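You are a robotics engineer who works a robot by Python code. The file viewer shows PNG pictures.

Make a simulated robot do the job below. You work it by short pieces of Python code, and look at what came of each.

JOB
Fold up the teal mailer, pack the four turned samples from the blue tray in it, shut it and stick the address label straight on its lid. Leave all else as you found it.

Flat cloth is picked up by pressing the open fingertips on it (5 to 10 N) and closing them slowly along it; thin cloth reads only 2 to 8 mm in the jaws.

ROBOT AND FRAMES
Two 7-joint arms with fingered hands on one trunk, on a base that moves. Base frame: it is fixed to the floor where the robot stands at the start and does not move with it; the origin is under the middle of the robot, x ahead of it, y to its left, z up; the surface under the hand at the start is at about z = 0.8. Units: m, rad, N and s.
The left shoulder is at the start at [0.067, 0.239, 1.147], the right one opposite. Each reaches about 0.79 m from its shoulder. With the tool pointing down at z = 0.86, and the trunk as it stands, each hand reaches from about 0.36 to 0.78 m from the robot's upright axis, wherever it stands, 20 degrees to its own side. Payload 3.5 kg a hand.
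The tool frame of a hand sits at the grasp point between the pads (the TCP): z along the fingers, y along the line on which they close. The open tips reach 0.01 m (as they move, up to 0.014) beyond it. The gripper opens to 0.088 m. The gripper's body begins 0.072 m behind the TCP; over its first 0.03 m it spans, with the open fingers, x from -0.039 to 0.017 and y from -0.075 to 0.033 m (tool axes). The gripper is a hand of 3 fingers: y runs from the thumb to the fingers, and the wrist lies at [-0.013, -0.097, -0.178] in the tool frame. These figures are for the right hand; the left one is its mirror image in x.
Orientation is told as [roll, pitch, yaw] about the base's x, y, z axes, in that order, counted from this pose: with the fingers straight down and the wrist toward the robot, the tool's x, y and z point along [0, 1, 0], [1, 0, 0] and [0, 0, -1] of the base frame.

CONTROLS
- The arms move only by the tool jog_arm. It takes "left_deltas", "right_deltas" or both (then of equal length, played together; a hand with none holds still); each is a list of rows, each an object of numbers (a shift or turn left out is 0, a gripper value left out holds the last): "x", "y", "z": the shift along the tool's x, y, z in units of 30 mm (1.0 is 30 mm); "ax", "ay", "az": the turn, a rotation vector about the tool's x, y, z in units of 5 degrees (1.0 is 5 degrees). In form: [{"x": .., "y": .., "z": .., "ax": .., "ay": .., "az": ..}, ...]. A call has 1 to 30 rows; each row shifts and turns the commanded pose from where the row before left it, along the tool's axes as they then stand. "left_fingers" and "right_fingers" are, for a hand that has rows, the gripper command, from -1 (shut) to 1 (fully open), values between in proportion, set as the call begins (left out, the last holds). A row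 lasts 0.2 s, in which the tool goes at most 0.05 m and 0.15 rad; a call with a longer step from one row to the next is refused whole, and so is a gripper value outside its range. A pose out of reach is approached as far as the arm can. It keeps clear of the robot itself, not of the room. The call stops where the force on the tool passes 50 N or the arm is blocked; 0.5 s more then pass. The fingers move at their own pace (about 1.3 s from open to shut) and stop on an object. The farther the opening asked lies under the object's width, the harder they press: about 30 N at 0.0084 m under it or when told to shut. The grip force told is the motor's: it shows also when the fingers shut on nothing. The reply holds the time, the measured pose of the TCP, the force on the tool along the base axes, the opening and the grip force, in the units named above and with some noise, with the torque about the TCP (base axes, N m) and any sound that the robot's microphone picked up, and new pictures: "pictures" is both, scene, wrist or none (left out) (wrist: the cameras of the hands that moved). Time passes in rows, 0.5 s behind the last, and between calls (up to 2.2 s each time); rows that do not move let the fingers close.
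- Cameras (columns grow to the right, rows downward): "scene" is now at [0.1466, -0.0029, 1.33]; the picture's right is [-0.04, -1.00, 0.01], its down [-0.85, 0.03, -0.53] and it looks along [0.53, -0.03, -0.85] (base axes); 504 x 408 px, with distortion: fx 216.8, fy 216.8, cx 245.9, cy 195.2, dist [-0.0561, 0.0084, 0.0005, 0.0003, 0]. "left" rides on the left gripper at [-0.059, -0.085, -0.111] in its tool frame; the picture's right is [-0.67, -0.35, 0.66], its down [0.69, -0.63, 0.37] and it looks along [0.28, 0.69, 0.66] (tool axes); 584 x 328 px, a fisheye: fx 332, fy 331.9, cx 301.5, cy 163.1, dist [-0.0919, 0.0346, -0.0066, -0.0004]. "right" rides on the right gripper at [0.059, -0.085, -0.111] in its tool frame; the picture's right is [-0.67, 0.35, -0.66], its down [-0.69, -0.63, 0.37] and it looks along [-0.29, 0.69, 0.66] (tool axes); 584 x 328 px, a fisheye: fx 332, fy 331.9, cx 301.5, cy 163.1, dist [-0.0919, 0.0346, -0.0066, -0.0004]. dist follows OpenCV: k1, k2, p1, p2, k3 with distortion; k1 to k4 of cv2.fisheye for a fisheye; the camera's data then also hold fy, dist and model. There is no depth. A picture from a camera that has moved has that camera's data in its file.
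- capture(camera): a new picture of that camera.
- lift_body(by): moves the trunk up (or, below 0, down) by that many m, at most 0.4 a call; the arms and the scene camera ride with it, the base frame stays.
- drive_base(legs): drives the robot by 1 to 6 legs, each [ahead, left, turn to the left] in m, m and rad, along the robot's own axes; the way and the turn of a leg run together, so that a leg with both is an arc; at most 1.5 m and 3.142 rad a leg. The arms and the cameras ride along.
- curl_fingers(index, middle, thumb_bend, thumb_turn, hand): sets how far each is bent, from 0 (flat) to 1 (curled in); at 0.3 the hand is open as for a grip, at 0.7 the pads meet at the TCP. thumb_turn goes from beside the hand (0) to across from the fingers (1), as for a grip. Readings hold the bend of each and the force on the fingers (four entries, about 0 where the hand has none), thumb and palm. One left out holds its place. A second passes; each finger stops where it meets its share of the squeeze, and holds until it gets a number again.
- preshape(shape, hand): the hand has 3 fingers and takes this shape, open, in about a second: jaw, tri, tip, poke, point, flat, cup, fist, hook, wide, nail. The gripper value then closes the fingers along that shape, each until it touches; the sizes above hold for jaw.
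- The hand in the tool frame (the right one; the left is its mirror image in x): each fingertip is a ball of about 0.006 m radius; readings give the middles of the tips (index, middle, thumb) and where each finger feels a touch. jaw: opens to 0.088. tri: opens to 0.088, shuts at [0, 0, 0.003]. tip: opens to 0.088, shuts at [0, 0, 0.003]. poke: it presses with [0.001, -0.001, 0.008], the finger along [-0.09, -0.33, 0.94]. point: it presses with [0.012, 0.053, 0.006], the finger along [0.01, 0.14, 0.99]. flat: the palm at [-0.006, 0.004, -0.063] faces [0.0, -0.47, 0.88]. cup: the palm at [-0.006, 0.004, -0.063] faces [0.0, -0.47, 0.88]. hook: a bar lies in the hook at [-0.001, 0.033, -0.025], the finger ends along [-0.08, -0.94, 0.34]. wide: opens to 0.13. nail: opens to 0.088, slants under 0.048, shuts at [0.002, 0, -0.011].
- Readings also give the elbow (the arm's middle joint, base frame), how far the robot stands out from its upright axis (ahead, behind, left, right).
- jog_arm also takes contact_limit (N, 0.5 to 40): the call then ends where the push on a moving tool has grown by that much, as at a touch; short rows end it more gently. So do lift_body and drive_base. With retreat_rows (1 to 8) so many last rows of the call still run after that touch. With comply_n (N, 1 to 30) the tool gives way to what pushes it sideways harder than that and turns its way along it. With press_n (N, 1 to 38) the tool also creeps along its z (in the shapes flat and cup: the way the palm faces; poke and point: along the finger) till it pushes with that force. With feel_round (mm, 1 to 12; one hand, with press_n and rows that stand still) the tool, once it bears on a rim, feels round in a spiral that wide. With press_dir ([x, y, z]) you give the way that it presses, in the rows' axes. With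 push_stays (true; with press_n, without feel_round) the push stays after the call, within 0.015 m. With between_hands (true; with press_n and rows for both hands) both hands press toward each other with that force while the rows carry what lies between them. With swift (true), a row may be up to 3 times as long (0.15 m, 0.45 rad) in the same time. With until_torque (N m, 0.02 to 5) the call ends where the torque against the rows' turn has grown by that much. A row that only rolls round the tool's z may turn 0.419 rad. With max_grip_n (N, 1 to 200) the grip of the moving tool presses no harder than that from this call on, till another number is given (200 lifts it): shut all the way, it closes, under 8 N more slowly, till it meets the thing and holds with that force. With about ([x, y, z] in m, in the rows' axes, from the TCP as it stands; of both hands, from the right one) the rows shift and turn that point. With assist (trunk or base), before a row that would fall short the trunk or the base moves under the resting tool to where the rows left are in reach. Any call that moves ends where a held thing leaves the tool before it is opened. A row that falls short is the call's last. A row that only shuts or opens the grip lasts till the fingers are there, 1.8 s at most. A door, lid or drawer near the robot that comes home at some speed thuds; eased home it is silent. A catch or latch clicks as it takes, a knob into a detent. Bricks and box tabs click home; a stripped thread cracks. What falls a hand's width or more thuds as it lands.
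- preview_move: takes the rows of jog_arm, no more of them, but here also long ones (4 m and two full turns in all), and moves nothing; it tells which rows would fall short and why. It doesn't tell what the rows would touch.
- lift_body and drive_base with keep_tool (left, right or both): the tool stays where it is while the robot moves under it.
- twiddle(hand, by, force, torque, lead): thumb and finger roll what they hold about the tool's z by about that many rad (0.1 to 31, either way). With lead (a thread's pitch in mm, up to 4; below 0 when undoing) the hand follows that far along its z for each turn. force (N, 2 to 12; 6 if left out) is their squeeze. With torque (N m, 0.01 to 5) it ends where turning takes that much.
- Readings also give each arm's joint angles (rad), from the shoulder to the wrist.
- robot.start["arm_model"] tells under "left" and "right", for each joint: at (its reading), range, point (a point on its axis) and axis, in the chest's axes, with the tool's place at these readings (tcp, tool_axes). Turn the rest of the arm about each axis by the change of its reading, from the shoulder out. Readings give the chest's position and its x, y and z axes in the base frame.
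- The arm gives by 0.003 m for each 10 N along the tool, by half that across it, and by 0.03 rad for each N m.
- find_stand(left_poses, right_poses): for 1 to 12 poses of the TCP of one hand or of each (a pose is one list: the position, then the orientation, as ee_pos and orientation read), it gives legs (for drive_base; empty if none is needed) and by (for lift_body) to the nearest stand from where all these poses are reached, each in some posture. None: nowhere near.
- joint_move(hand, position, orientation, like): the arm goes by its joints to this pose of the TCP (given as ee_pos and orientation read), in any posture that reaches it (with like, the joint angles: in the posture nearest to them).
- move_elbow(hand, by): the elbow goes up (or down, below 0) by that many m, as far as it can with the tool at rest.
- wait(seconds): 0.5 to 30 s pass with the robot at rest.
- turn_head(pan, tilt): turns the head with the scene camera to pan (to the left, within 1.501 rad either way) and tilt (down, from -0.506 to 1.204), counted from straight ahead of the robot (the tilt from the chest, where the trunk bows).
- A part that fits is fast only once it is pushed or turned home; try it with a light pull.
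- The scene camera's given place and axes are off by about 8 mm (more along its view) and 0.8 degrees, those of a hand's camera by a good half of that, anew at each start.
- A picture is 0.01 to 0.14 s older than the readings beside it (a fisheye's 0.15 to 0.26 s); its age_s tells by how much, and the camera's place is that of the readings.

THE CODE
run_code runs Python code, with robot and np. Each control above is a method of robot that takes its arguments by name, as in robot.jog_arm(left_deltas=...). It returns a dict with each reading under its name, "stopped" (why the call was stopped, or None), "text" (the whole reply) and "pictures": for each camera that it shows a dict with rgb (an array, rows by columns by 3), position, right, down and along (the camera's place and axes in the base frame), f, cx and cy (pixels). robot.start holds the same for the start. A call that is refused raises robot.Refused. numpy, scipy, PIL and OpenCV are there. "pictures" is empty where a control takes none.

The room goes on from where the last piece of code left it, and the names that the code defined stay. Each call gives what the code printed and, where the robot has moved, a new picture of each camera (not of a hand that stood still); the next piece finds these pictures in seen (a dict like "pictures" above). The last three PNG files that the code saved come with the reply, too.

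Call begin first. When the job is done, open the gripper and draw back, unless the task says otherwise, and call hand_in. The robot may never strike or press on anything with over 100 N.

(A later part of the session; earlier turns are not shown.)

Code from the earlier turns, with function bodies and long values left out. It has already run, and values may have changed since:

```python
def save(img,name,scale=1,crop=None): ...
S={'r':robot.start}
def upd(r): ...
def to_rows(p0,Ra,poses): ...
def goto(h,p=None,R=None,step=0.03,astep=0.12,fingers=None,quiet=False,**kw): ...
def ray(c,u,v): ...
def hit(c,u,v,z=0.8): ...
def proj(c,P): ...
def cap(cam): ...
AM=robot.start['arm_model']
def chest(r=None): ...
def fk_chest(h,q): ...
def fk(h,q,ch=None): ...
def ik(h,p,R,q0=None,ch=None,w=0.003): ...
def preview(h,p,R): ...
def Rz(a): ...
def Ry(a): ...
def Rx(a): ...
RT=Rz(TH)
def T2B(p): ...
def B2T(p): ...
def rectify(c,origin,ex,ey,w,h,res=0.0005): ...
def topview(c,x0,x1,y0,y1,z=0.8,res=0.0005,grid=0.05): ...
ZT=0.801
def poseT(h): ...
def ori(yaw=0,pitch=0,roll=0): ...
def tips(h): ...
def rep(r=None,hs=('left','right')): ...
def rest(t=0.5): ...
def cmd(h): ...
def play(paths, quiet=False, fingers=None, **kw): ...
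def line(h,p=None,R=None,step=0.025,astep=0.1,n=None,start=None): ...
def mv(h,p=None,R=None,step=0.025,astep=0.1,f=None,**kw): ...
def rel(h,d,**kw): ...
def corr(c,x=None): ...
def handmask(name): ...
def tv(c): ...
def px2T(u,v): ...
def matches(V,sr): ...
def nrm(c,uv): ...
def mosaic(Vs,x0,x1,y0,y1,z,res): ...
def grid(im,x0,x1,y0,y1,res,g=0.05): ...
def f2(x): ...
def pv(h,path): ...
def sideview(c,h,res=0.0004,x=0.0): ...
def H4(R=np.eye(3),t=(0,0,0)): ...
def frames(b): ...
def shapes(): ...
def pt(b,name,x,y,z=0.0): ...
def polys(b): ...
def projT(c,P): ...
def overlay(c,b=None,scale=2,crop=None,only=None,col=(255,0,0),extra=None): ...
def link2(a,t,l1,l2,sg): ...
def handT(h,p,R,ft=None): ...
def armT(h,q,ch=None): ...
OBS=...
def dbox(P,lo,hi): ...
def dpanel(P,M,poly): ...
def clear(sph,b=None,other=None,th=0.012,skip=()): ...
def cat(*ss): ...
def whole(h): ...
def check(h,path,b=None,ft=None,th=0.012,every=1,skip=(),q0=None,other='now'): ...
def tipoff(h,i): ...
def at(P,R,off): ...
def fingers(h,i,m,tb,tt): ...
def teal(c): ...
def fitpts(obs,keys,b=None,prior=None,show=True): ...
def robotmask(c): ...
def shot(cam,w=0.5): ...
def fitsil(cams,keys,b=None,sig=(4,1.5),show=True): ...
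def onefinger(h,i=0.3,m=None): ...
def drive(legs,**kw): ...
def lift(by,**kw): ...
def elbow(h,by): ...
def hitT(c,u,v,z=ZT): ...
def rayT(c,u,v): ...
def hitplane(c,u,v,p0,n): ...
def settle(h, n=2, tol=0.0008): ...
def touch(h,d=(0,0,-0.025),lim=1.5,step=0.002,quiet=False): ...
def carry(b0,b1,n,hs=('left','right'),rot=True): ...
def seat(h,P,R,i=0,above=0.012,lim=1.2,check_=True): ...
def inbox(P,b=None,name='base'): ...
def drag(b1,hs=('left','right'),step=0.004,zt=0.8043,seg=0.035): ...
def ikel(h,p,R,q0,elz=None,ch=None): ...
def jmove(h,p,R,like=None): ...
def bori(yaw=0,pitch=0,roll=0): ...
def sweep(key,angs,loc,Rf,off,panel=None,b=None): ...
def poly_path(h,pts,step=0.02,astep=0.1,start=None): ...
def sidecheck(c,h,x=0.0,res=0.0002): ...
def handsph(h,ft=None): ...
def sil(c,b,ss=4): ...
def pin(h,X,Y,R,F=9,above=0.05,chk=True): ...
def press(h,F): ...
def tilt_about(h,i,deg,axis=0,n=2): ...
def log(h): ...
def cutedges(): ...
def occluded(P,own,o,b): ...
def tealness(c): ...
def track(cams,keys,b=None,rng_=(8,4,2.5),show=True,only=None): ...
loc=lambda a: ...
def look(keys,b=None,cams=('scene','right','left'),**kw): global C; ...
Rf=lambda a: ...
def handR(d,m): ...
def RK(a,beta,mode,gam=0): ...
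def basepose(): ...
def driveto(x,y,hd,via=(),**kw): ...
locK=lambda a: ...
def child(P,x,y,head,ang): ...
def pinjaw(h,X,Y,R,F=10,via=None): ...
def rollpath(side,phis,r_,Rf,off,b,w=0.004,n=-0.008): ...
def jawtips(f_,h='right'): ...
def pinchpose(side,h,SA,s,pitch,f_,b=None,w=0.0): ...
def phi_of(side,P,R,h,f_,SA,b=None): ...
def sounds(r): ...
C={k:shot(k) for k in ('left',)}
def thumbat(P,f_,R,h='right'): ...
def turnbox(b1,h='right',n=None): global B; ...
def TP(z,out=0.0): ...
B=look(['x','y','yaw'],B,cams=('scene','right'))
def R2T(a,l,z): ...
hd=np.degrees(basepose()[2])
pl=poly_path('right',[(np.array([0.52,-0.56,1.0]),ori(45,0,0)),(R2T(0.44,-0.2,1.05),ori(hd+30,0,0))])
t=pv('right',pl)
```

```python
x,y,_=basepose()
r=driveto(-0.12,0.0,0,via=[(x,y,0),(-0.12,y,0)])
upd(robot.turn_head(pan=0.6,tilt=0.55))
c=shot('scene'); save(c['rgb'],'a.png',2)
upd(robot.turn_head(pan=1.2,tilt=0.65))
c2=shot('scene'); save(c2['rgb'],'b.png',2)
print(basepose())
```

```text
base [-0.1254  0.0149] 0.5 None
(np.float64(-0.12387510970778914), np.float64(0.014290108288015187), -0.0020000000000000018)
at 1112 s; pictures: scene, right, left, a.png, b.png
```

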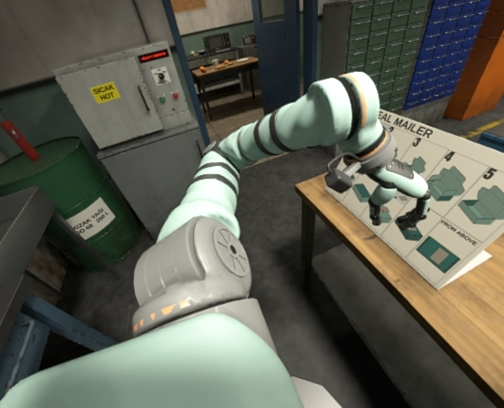

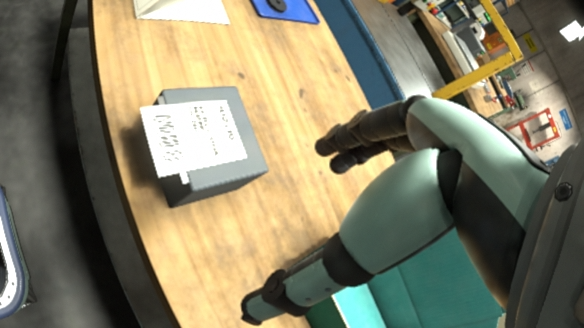

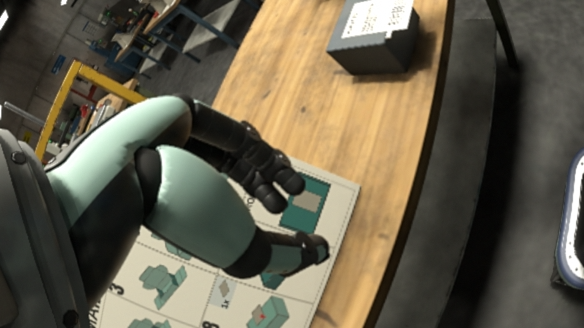

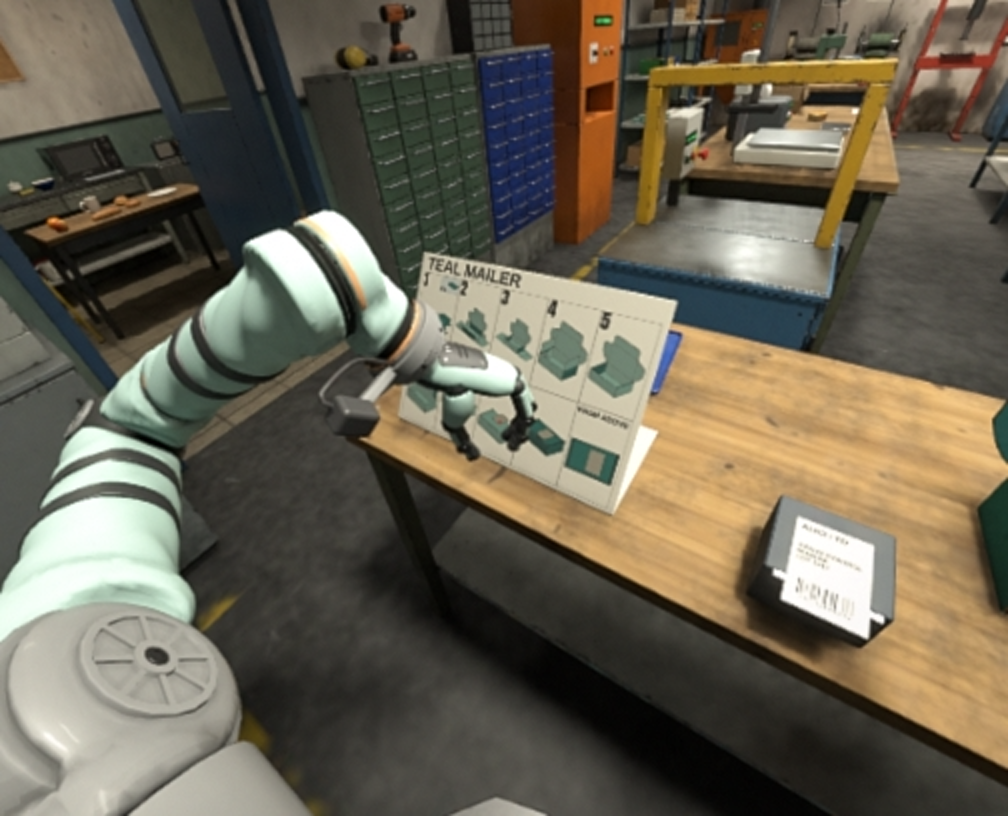

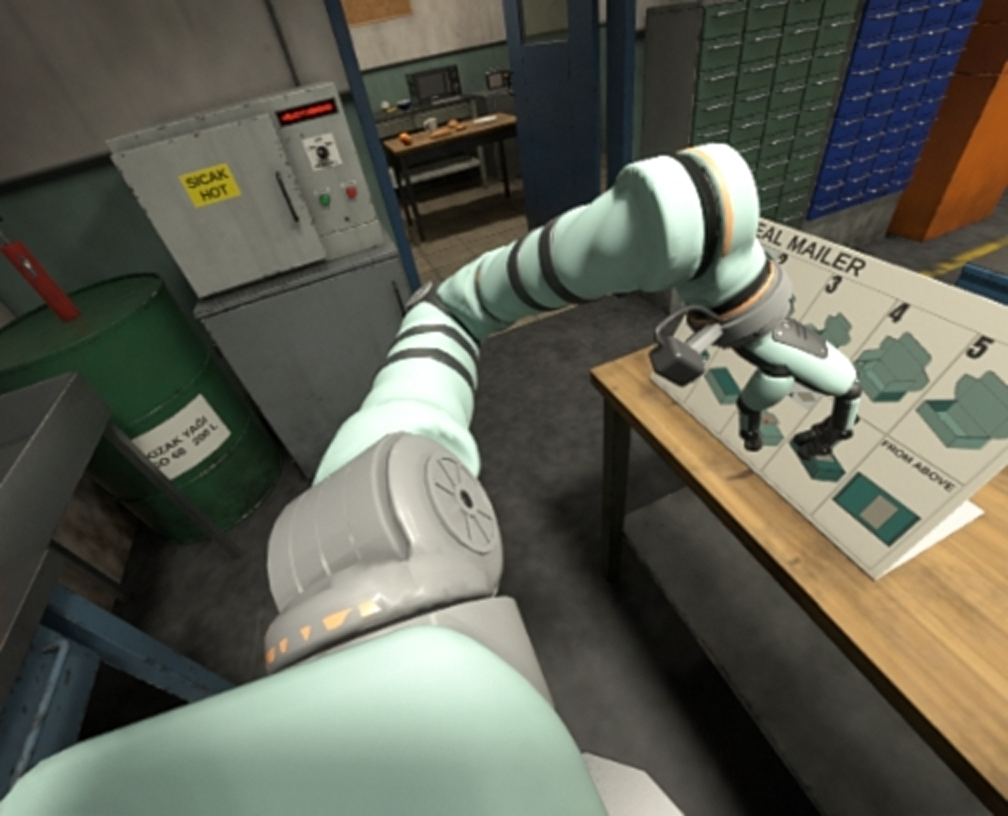

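```python
print(AM['right']['range'])
def chestAt(x,y,hd):
    cp,cR=chest(); bx,by,ba=basepose()
    D=Rz(np.radians(hd)-ba); p0=T2B([bx,by,0]); p1=T2B([x,y,0])
    return p1+D@(cp-p0), D@cR
def armTch(h,q,ch):
    global chest
    old=chest; chest=lambda *a,**k: ch
    try: return armT(h,q)
    finally: chest=old
tg=[(0.755,0.265),(0.705,0.35),(0.775,0.352),(0.845,0.372)]
q00=np.array([1.5,1.0,-1.4,1.2,1.6,-1.3,1.0])
for st in [(0.07,0.12,50),(0.07,0.10,35),(0.07,0.0,35),(0.07,0.2,40),(0.07,0.05,20),(0.07,0.2,60)]:
    ch=chestAt(*st); out=[]
    for (x,y),yaw in [(t,yw) for t in tg[1:4:2] for yw in (70,90)]+[((0.56,-0.34),45),((0.56,-0.42),45),((0.56,-0.42),0)]:
        p=np.array([x,y,ZT+0.02]); R=ori(yaw,0,0)
        q,e=ik('right',T2B(p),RT@R,q00,ch)
        cl=clear(cat(handT('right',p,R),armTch('right',q,ch)),B,None,0.03,skip=('table','tray','base'))
        out.append((x,yaw,round(e*1000),q.round(1).tolist(),cl))
    print(st)
    for o in out: print('   ',o)
```

```text
[[-1.15192, 2.96706], [-0.40143, 2.56563], [-2.56563, 2.56563], [0.03491, 2.51327], [-2.86234, 2.86234], [-2.86234, 2.86234], [-3.00197, 3.00197]]
(0.07, 0.12, 50)
    (0.705, 70, 0, [1.1, 1.3, -1.3, 1.5, 1.5, -0.6, 0.4], {})
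    (0.705, 90, 0, [1.0, 1.2, -0.9, 1.4, 1.9, -0.9, -0.3], {})
    (0.845, 70, 2, [1.3, 0.8, -0.9, 0.3, 2.1, -1.0, -0.6], {'card3': (-34, 'upper')})
    (0.845, 90, 23, [1.3, 0.8, -0.9, 0.2, 2.2, -1.2, -0.9], {'card3': (-37, 'upper')})
    (0.56, 45, 0, [-0.0, 1.8, -2.1, 1.4, 0.9, 1.7, -0.1], {'K': (29, 'middle1'), 'IL': (24, 'index2')})
    (0.56, 45, 0, [-0.6, 1.6, -1.7, 0.9, 0.8, 1.9, 0.1], {})
    (0.56, 0, 0, [-0.1, 1.7, -2.2, 1.4, 1.4, 1.5, 0.5], {'F': (17, 'thumb2'), 'K': (22, 'middle1')})
(0.07, 0.1, 35)
    (0.705, 70, 0, [1.3, 0.8, -1.2, 1.1, 1.6, -0.8, 0.2], {'card3': (16, 'fore')})
    (0.705, 90, 0, [1.3, 0.7, -1.0, 0.9, 1.9, -1.1, -0.4], {'card3': (19, 'fore')})
    (0.845, 70, 50, [1.4, 0.4, -1.1, 0.2, 2.1, -0.8, -0.6], {'card3': (-19, 'fore')})
    (0.845, 90, 70, [1.4, 0.5, -1.1, 0.2, 2.2, -0.9, -0.9], {'card3': (-11, 'fore')})
    (0.56, 45, 7, [1.8, 2.5, -2.5, 1.6, 2.8, -0.8, -1.4], {'K': (29, 'middle1'), 'IL': (24, 'index2')})
    (0.56, 45, 22, [2.0, 2.5, -2.5, 1.2, 2.8, -1.1, -1.3], {})
    (0.56, 0, 0, [1.3, 2.3, -2.5, 1.6, 1.0, 0.5, 0.8], {'F': (17, 'thumb2'), 'K': (22, 'middle1')})
(0.07, 0.0, 35)
    (0.705, 70, 2, [1.5, 0.2, -1.1, 0.3, 1.8, -0.9, -0.2], {'card2': (12, 'fore'), 'card3': (-18, 'fore')})
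    (0.705, 90, 19, [1.5, 0.3, -1.0, 0.2, 2.0, -1.0, -0.7], {'card2': (19, 'fore'), 'card3': (-11, 'fore')})
    (0.845, 70, 96, [1.5, 0.3, -1.3, 0.2, 2.0, -0.6, -0.5], {'card3': (12, 'fore')})
    (0.845, 90, 112, [1.5, 0.3, -1.2, 0.2, 2.2, -0.7, -0.9], {'card3': (22, 'fore')})
    (0.56, 45, 0, [1.0, 2.2, -2.1, 2.0, 0.7, 0.5, 0.5], {'K': (29, 'middle1'), 'IL': (24, 'index2')})
    (0.56, 45, 4, [1.8, 2.5, -2.5, 1.6, 2.8, -0.7, -1.4], {})
    (0.56, 0, 1, [1.6, 2.5, -2.5, 2.0, 0.6, -0.1, 1.3], {'F': (17, 'thumb2'), 'K': (22, 'middle1')})
(0.07, 0.2, 40)
    (0.705, 70, 0, [1.1, 1.2, -1.2, 1.5, 1.6, -0.7, 0.3], {'card3': (22, 'fore')})
    (0.705, 90, 0, [1.0, 1.1, -0.9, 1.4, 2.0, -1.0, -0.3], {})
    (0.845, 70, 3, [1.3, 0.7, -0.9, 0.2, 2.1, -1.1, -0.7], {'card3': (-58, 'upper')})
    (0.845, 90, 25, [1.3, 0.7, -0.9, 0.2, 2.2, -1.2, -1.0], {'card3': (-57, 'upper')})
    (0.56, 45, 49, [2.0, 2.5, -2.5, 1.1, 2.8, -1.2, -1.2], {'K': (29, 'middle1'), 'IL': (24, 'index2')})
    (0.56, 45, 29, [2.7, 2.5, -2.5, 0.1, 2.7, -1.8, -1.5], {})
    (0.56, 0, 0, [-0.1, 1.7, -2.1, 1.1, 1.3, 1.3, 0.8], {'F': (17, 'thumb2'), 'K': (22, 'middle1')})
(0.07, 0.05, 20)
    (0.705, 70, 26, [1.6, 0.0, -1.2, 0.2, 1.9, -0.8, -0.3], {'card2': (1, 'fore'), 'card3': (-44, 'fore')})
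    (0.705, 90, 43, [1.5, 0.0, -1.1, 0.2, 2.1, -0.9, -0.8], {'card2': (7, 'fore'), 'card3': (-30, 'fore')})
    (0.845, 70, 124, [1.5, 0.1, -1.3, 0.2, 2.0, -0.5, -0.5], {'card2': (18, 'fore'), 'card3': (-5, 'fore')})
    (0.845, 90, 140, [1.5, 0.1, -1.2, 0.2, 2.2, -0.7, -0.9], {'card2': (28, 'fore'), 'card3': (5, 'fore')})
    (0.56, 45, 1, [1.9, 2.1, -2.5, 1.8, 2.8, -0.5, -1.3], {'K': (29, 'middle1'), 'IL': (24, 'index2')})
    (0.56, 45, 19, [1.9, 2.2, -2.5, 1.6, 2.8, -0.7, -1.3], {})
    (0.56, 0, 1, [0.6, 2.1, -1.6, 1.9, 2.1, 0.2, -0.1], {'F': (17, 'thumb2'), 'K': (22, 'middle1')})
(0.07, 0.2, 60)
    (0.705, 70, 0, [1.1, 1.8, -1.6, 1.8, 1.5, -0.2, 0.4], {'card3': (30, 'fore')})
    (0.705, 90, 0, [0.5, 1.7, -0.9, 1.7, 2.4, -0.5, -0.7], {})
    (0.845, 70, 0, [0.7, 1.4, -0.7, 1.0, 2.2, -0.9, -0.4], {'card3': (1, 'upper')})
    (0.845, 90, 0, [0.8, 1.2, -0.5, 0.7, 2.3, -1.3, -0.8], {'card3': (-33, 'upper')})
    (0.56, 45, 0, [-0.8, 1.2, -1.5, 0.4, 0.8, 2.0, 0.2], {'K': (29, 'middle1'), 'IL': (24, 'index2')})
    (0.56, 45, 50, [-0.9, 1.0, -1.6, 0.2, 1.1, 1.8, 0.4], {})
    (0.56, 0, 1, [-0.9, 1.1, -1.5, 0.3, 1.3, 1.5, 1.1], {'F': (17, 'thumb2'), 'K': (22, 'middle1')})
at 1112 s; pictures: none, as the robot has not moved
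```

```python
for n,(u,v) in dict(cab_l=(312,478),barrel=(230,530),barrel2=(280,470),rack_leg=(235,555),door=(420,285),door2=(535,245),grn=(810,232),blue=(890,225),orange=(920,240),leg=(615,580)).items():
    print(n,hitT(c2,u/2,v/2,0).round(2))
for n,(u,v) in dict(cab_r=(215,545),grn_r=(495,255),blue=(553,245),orange=(575,245),leg=(445,615)).items():
    print(n,hitT(c,u/2,v/2,0).round(2))
for n,(u,v) in dict(bl=(598,262),br=(830,297)).items():
    print(n,[hitT(c,u/2,v/2,z).round(2).tolist() for z in (0.6,0.7,0.8)])
save(topview(corr(c2),-0.8,1.8,0.3,2.6,0,0.003,0.25),'a.png')
save(topview(corr(c),-0.3,2.3,0.0,2.6,0,0.003,0.25),'b.png')
```

```text
cab_l [-0.51  1.52  0.  ]
barrel [-0.85  1.41  0.  ]
barrel2 [-0.65  1.64  0.  ]
rack_leg [-0.82  1.28  0.  ]
door [0.35 2.96 0.  ]
door2 [1.27 3.01 0.  ]
grn [2.79 1.97 0.  ]
blue [3.23 1.74 0.  ]
orange [3.15 1.51 0.  ]
leg [0.37 0.6  0.  ]
cab_r [0.08 1.51 0.  ]
grn_r [2.71 1.99 0.  ]
blue [3.05 1.66 0.  ]
orange [3.11 1.5  0.  ]
leg [0.35 0.61 0.  ]
bl [[1.6, 0.69, 0.6], [1.39, 0.61, 0.7], [1.18, 0.52, 0.8]]
br [[1.64, -0.1, 0.6], [1.42, -0.07, 0.7], [1.21, -0.05, 0.8]]
at 1112 s; pictures: a.png, b.png
```

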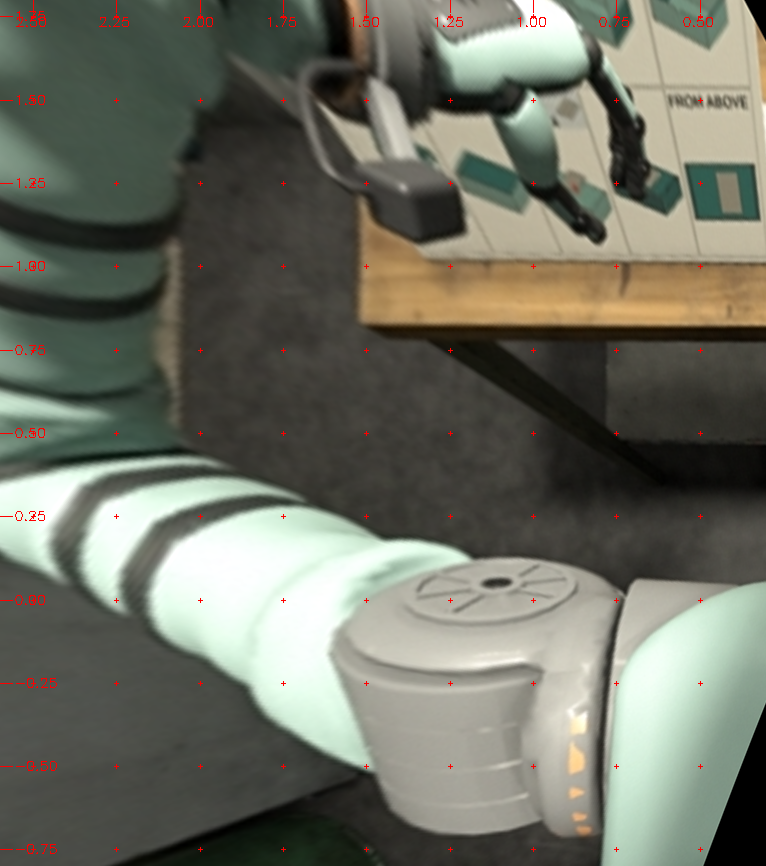

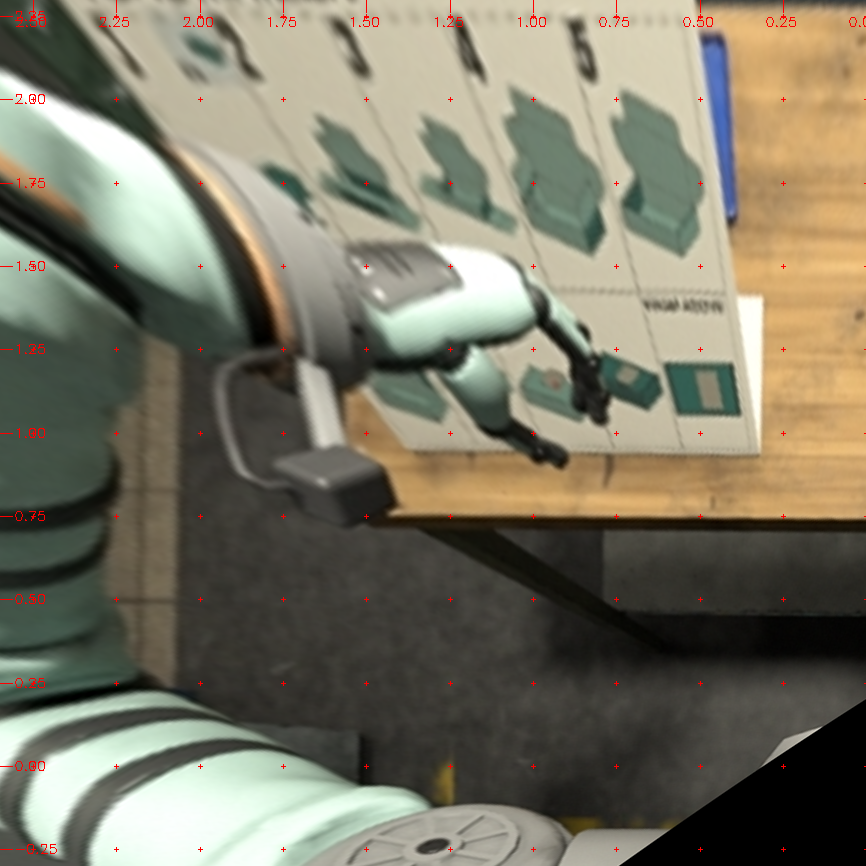

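```python
def cardgap(h,q,ch=None,p=None,R=None):
    P,r,t=armT(h,q,ch); return min((dbox(P,*OBS[k])-r).min() for k in ('card1','card2','card3'))
res=[]
for st in [(0.07,y,hd) for y in (0.1,0.15,0.2,0.25) for hd in (60,75,90)]:
    ch=chestAt(*st); row=[]
    for (x,y) in (tg[1],tg[3]):
        best=None
        for elz in (1.05,1.15,1.3):
            q,e,el=ikel('right',np.array([x,y,ZT+0.02]),ori(75,0,0),np.array([0.8,1.5,-1.0,1.2,2.0,-0.8,-0.2]),elz,ch)
            g=cardgap('right',q,ch)
            if e<0.003 and (best is None or g>best[0]): best=(round(g,3),elz,q.round(1).tolist(),el.round(2).tolist())
        row.append(best)
    print(st,row)
```

```text
(0.07, 0.1, 60) [(np.float64(0.042), 1.15, [1.2, 1.5, -1.5, 1.6, 1.7, -0.4, 0.3], [0.62, 0.02, 1.15]), (np.float64(0.008), 1.3, [1.3, 1.1, -1.6, 0.6, 2.8, -0.8, -0.7], [0.61, 0.12, 1.09])]
(0.07, 0.1, 75) [(np.float64(0.041), 1.3, [1.8, 1.9, -2.5, 1.7, 2.1, -0.1, -0.3], [0.61, 0.08, 1.21]), (np.float64(0.018), 1.3, [0.7, 1.6, -1.2, 0.9, 2.8, -0.7, -0.8], [0.62, 0.12, 1.12])]
(0.07, 0.1, 90) [(np.float64(0.032), 1.3, [1.6, 2.3, -2.4, 1.8, 2.8, -0.1, -1.1], [0.59, 0.09, 1.21]), (np.float64(0.006), 1.3, [-0.5, 1.5, -0.0, 0.9, 2.8, -0.8, -0.8], [0.61, 0.13, 1.12])]
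(0.07, 0.15, 60) [(np.float64(0.04), 1.3, [1.5, 1.6, -1.9, 1.7, 1.8, -0.2, 0.1], [0.61, 0.05, 1.18]), (np.float64(0.014), 1.15, [1.2, 1.3, -1.6, 0.8, 2.8, -0.8, -0.8], [0.62, 0.12, 1.11])]
(0.07, 0.15, 75) [(np.float64(0.038), 1.3, [1.3, 2.0, -2.0, 1.8, 2.8, -0.1, -1.0], [0.6, 0.09, 1.22]), (np.float64(0.01), 1.15, [0.4, 1.6, -0.8, 1.0, 2.8, -0.7, -0.8], [0.62, 0.12, 1.12])]
(0.07, 0.15, 90) [(np.float64(0.025), 1.3, [1.7, 2.4, -2.5, 1.8, 2.8, -0.2, -1.1], [0.57, 0.1, 1.21]), (np.float64(0.002), 1.3, [-0.7, 1.5, 0.2, 1.0, 2.8, -0.8, -0.9], [0.61, 0.14, 1.12])]
(0.07, 0.2, 60) [(np.float64(0.037), 1.3, [1.7, 1.7, -2.4, 1.8, 2.3, -0.1, -0.5], [0.6, 0.08, 1.21]), (np.float64(0.01), 1.3, [1.1, 1.5, -1.5, 1.0, 2.8, -0.7, -0.8], [0.62, 0.13, 1.12])]
(0.07, 0.2, 75) [(np.float64(0.039), 1.3, [-0.1, 2.1, -0.9, 1.9, 1.3, 0.4, 0.5], [0.59, 0.17, 1.25]), (np.float64(0.003), 1.3, [-0.1, 1.6, -0.4, 1.1, 2.8, -0.7, -0.9], [0.62, 0.14, 1.13])]
(0.07, 0.2, 90) [(np.float64(0.036), 1.3, [0.6, 2.2, -2.0, 1.8, 1.2, 0.7, 0.3], [0.58, 0.25, 1.26]), None]
(0.07, 0.25, 60) [(np.float64(0.032), 1.3, [1.9, 1.9, -2.5, 1.8, 2.7, -0.1, -1.0], [0.59, 0.09, 1.21]), (np.float64(0.003), 1.3, [0.9, 1.6, -1.3, 1.0, 2.8, -0.7, -0.9], [0.61, 0.14, 1.13])]
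(0.07, 0.25, 75) [(np.float64(0.023), 1.3, [1.7, 2.3, -2.4, 1.9, 2.8, -0.2, -1.2], [0.56, 0.1, 1.21]), (np.float64(0.003), 1.3, [-0.4, 1.6, -0.0, 1.1, 2.8, -0.8, -1.0], [0.61, 0.15, 1.13])]
(0.07, 0.25, 90) [(np.float64(0.035), 1.3, [0.8, 2.2, -2.3, 1.8, 1.0, 0.8, 0.3], [0.58, 0.27, 1.26]), None]
at 1112 s; pictures: none, as the robot has not moved
```

```python
lift(0.10); rest(); rep()
print(B2T(S['r']['left_elbow']),B2T(S['r']['right_elbow']))
for h in ('left','right'):
    P,r_,t=whole(h); i=(P[:,2]-r_).argmin(); print(h,'lowest',(P[i,2]-r_[i]).round(3),t[i])
upd(robot.turn_head(pan=0.9,tilt=0.7))
r=driveto(-0.10,0.65,0)
c=shot('scene'); save(c['rgb'],'a.png',2)
upd(robot.turn_head(pan=0.1,tilt=0.75))
c2=shot('scene'); save(c2['rgb'],'b.png',2)
```

```text
chest [-0.1376  0.014   1.2293] [0.9579, 0.2803, -0.0622] None
t=1116.2 stop=None
 left: p=[0.2443 0.2437 1.1473] ypr=[-36.9  -0.1  -0.1] F=[ 0.2 -0.6  0.2] ff=[0.0, 0.0, 0.0, 0.0, 0.0, 0.0] open=0.024 g=0.1
 right: p=[ 0.3142 -0.1857  1.1507] ypr=[30.6 -0.1 -0.1] F=[ 0.1 -0.1 -0.9] ff=[0.0, 0.0, 0.0, 0.0, 0.0, 0.0] open=0.0807 g=0.0
[0.0025 0.5368 1.2793] [ 0.0708 -0.4784  1.3069]
left lowest 1.138 thumb2
right lowest 1.142 middle2
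base [-0.1087  0.6351] 1.2 None
at 1125 s; pictures: scene, right, left, a.png, b.png
```

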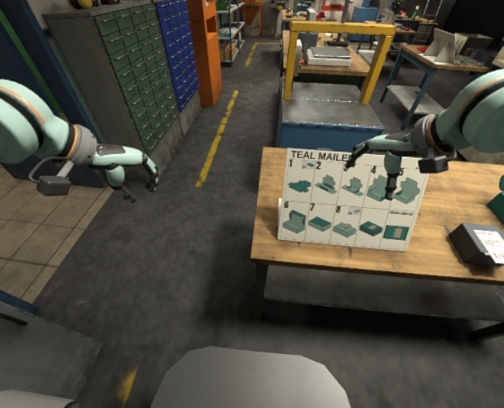

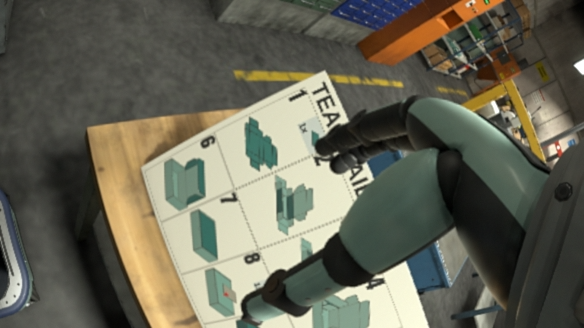

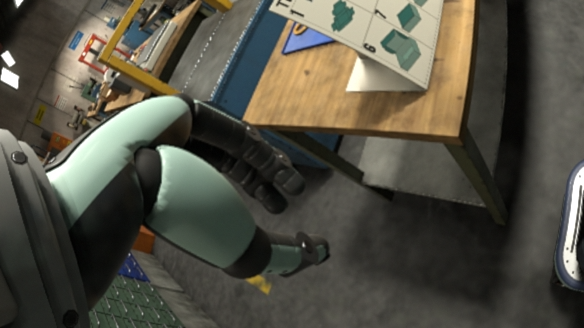

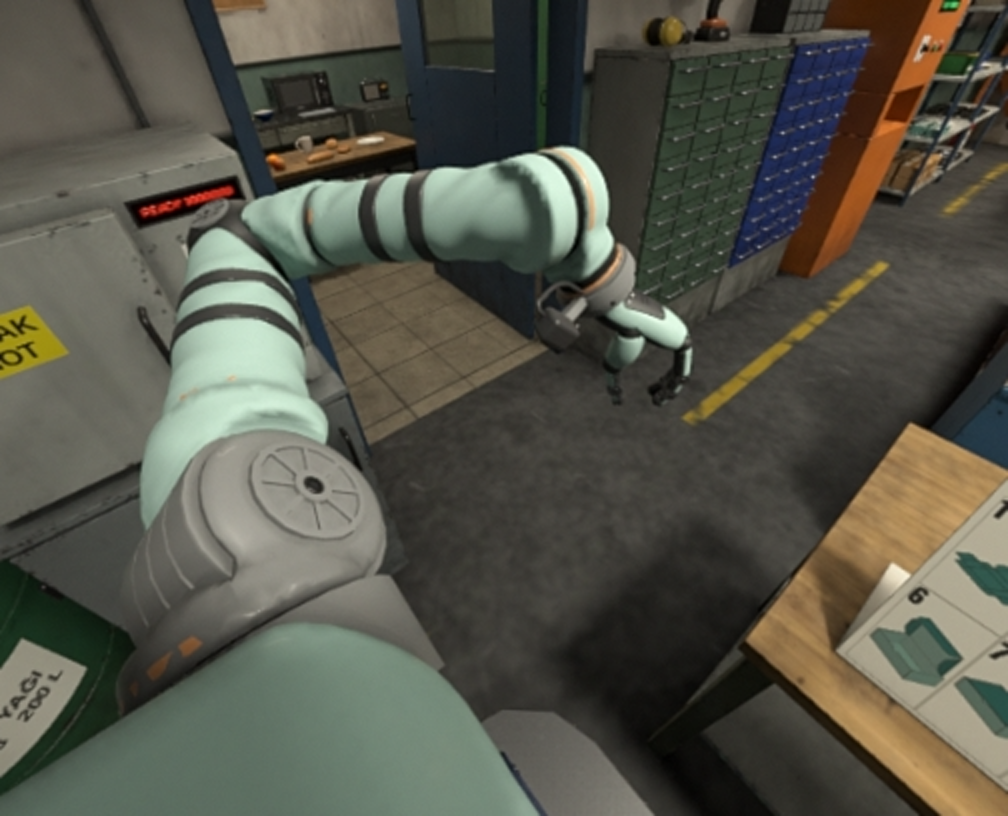

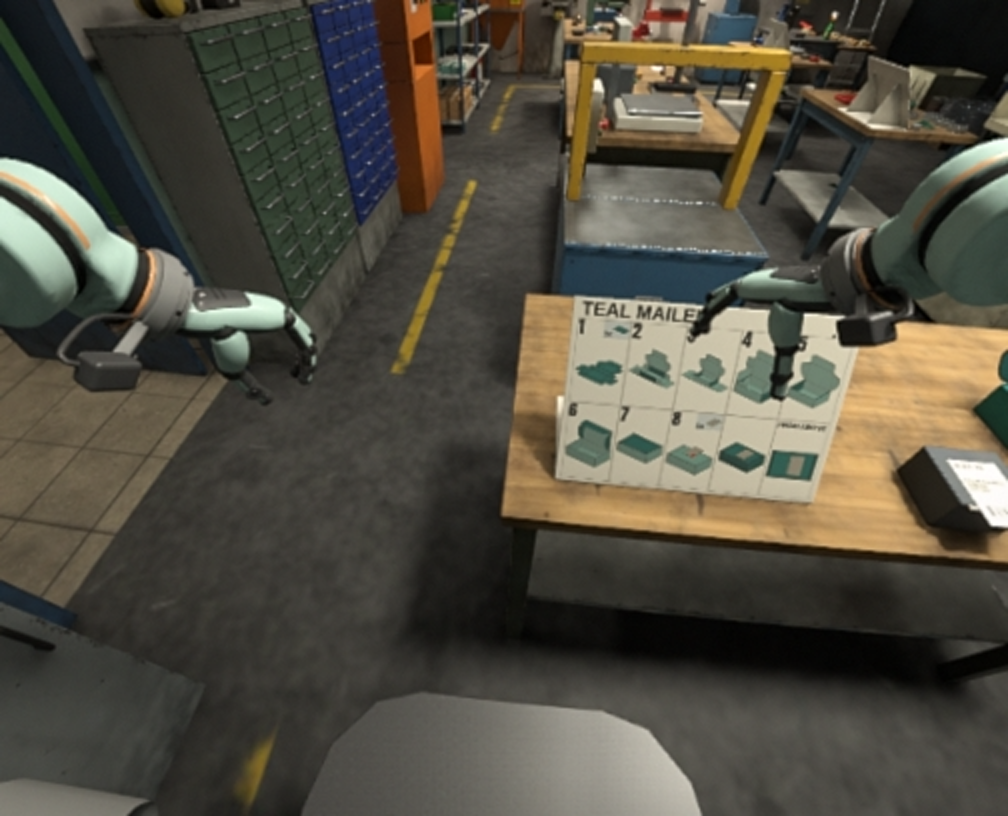

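```python
print('cab',hitT(c2,102,343,0).round(2),'leg',hitT(c2,257,318,0).round(2),'corner',hitT(c2,251,258,ZT).round(3),hitT(c2,263,147,ZT).round(3))
r=driveto(0.40,1.03,-45,via=[(-0.04,0.80,-45)])
c=shot('scene'); save(c['rgb'],'a.png',1)
r=driveto(0.80,1.0,-90,via=[(0.55,1.03,-90)])
upd(robot.turn_head(pan=0.0,tilt=0.8))
c2=shot('scene'); save(c2['rgb'],'b.png',2)
save(topview(corr(c2),0.55,1.0,0.1,0.7,ZT+0.01,0.0007,0.05),'c.png')
```

```text
cab [0.11 1.5  0.  ] leg [0.35 0.63 0.  ] corner [0.325 0.67  0.801] [0.935 0.665 0.801]
base [0.3998 1.0295] -45.0 None
base [0.7962 1.0027] -89.7 None
at 1143 s; pictures: scene, right, left, a.png, b.png, c.png
```

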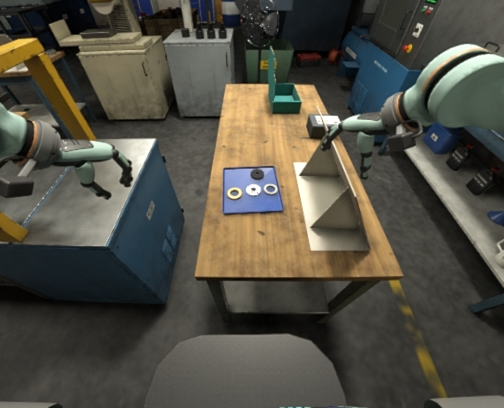

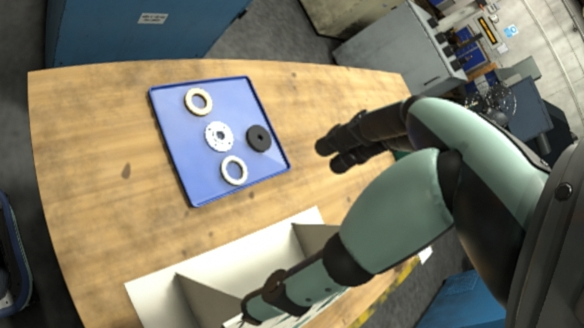

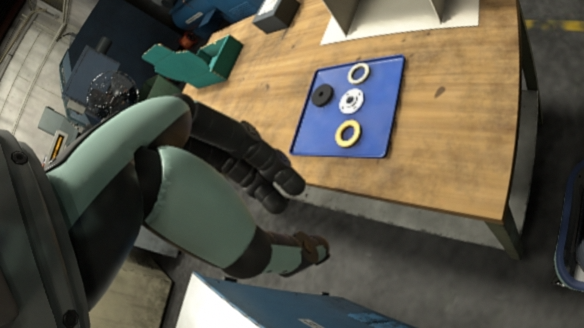

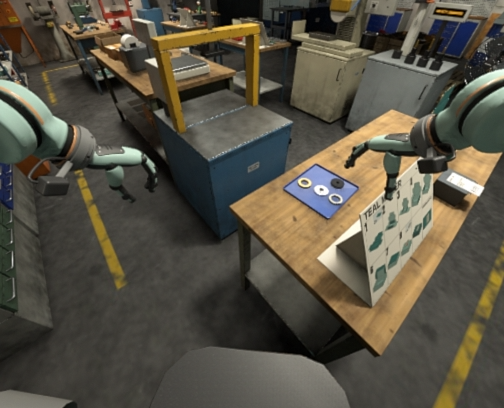

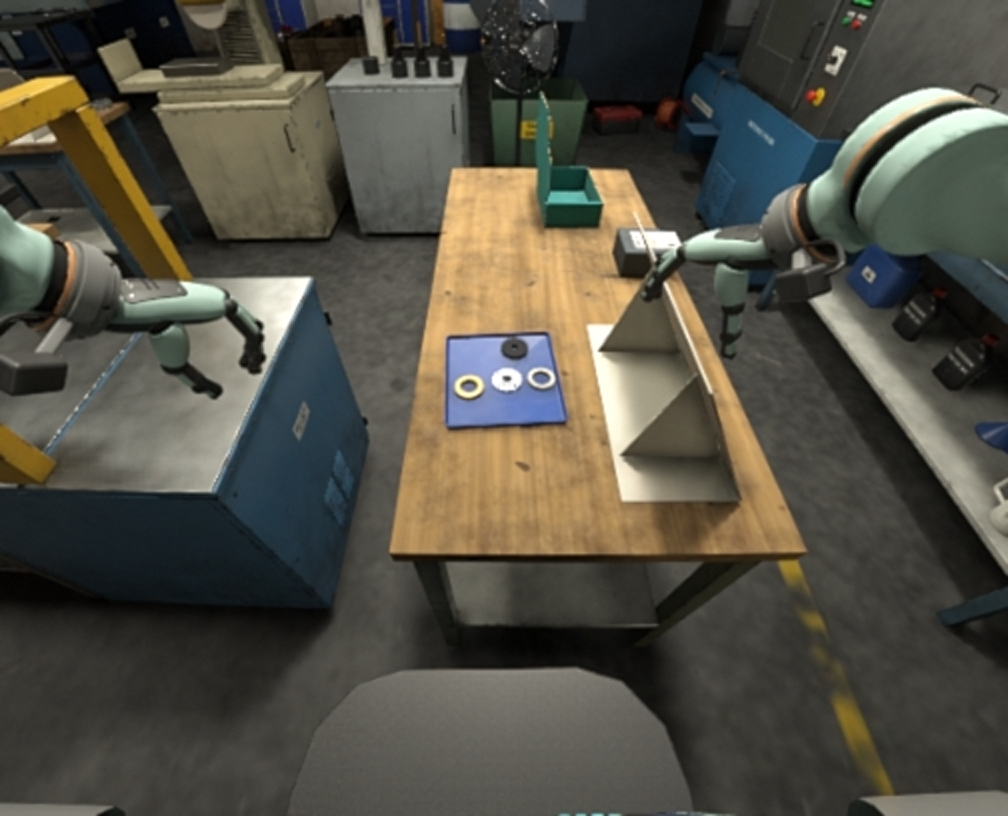

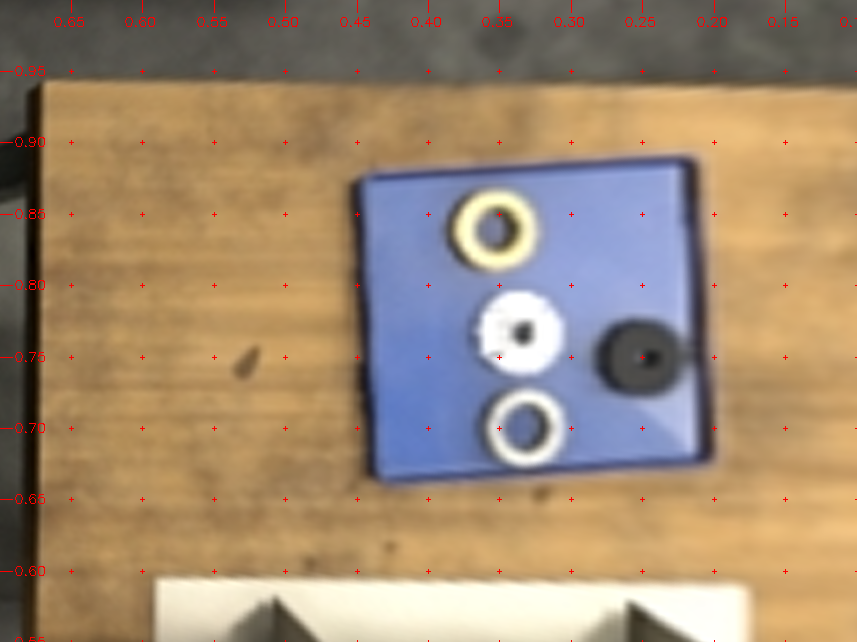

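```python
OBS['table']=([0.315,-0.681,0.766],[0.937,0.672,0.801]); OBS['tray']=([0.66,0.2,0.801],[0.892,0.455,0.818])
r=driveto(0.75,0.945,-90)
pl=poly_path('left',[(np.array([0.88,0.45,1.05]),ori(-115,0,0)),(np.array([0.80,0.37,0.93]),ori(-100,0,0))])
check('left',pl,B,every=2,th=0.04); t=pv('left',pl); print(t)
if 'every row' in t: play({'left':pl},fingers={'left':0.7})
V1=shot('left'); Vs=shot('scene',0)
save(V1['rgb'],'a.png',2)
save(topview(corr(V1),0.65,0.9,0.19,0.46,ZT+0.02,0.0003,0.05),'b.png')
print(S['r']['left_joint angles'],S['r']['chest position'])
```

```text
base [0.7541 0.9515] -90.1 None
left ikerr 0.0 q [ 1.09  0.49 -1.02  1.41  1.01 -1.4   1.33] {}
every row is in reach
t=1152.6 stop=None
 left: p=[0.7992 0.3702 0.9286] ypr=[-100.1   -0.1    0.2] F=[ 0.3  0.7 -0.1] ff=[0.0, 0.0, 0.0, 0.0, 0.1, 0.0] open=0.0756 g=0.0
[1.087, 0.506, -1.025, 1.435, 1.009, -1.41, 1.347] [0.4571, 1.1251, 1.2302]
at 1153 s; pictures: scene, right, left, a.png, b.png
```

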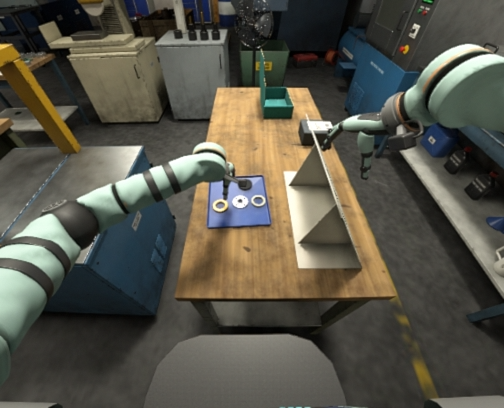

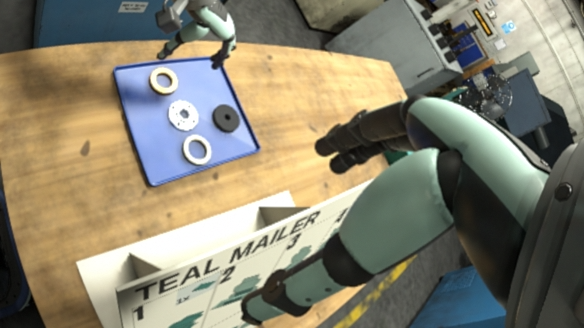

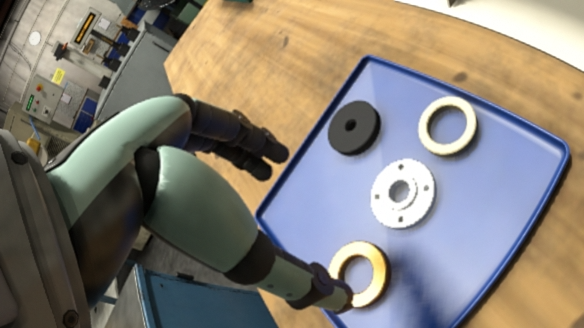

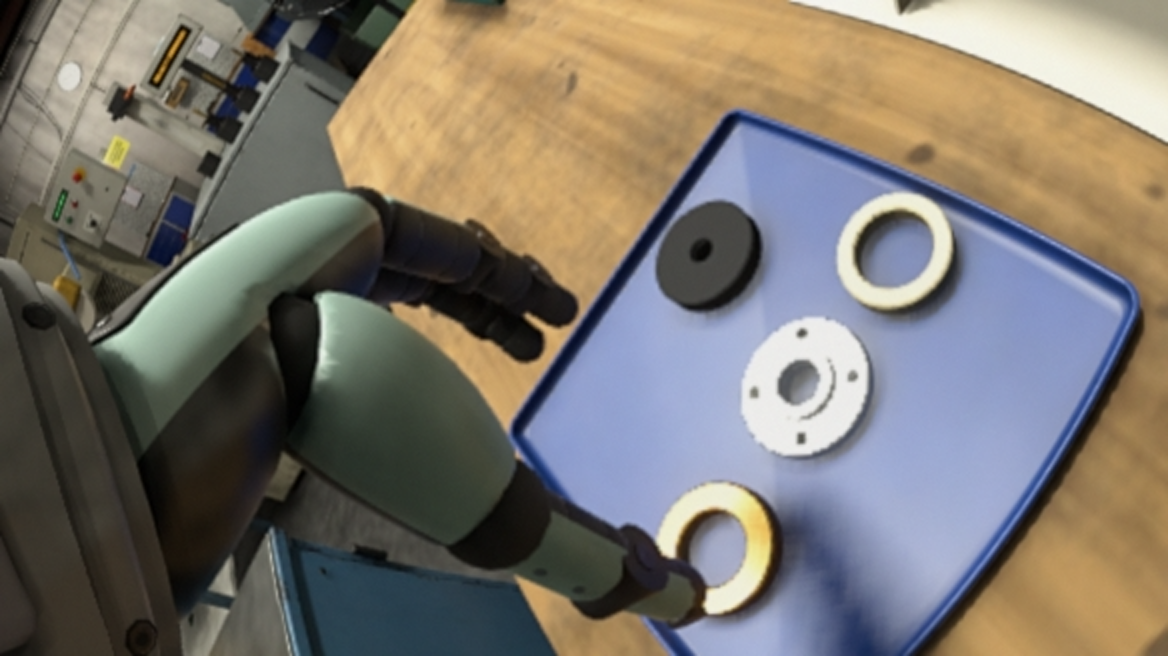

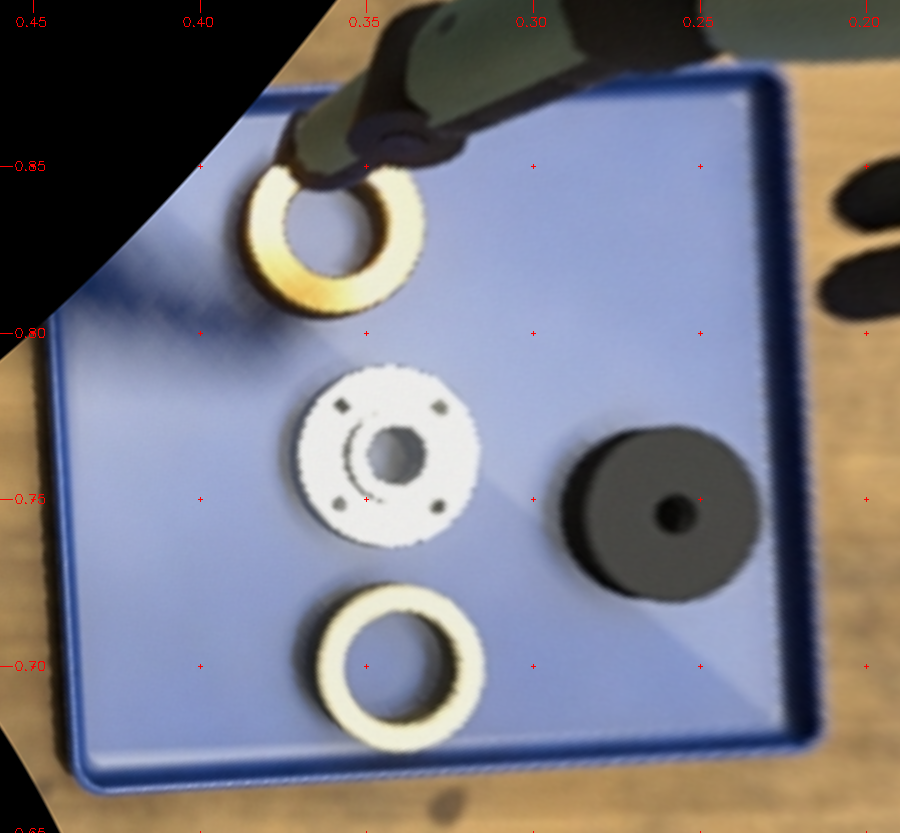

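```python
mv('left',(0.885,0.30,0.90),ori(-120,0,0),quiet=True); V2=shot('left')
mv('left',(0.87,0.44,0.885),ori(-90,0,0),quiet=True); V3=shot('left'); V4=shot('right',0)
save(np.hstack([topview(corr(v),0.66,0.88,0.21,0.41,ZT+0.02,0.0004,0.05) for v in (V1,V2,V3)]),'a.png')
save(V2['rgb'],'b.png',2); save(V3['rgb'],'c.png',2)
for v in (V1,V2,V3): print(B2T(corr(v)['position']))
```

```text
[0.7532 0.4707 1.0364]
[0.875  0.4056 1.0099]
[0.8088 0.5304 0.9939]
at 1161 s; pictures: scene, left, a.png, b.png, c.png
```

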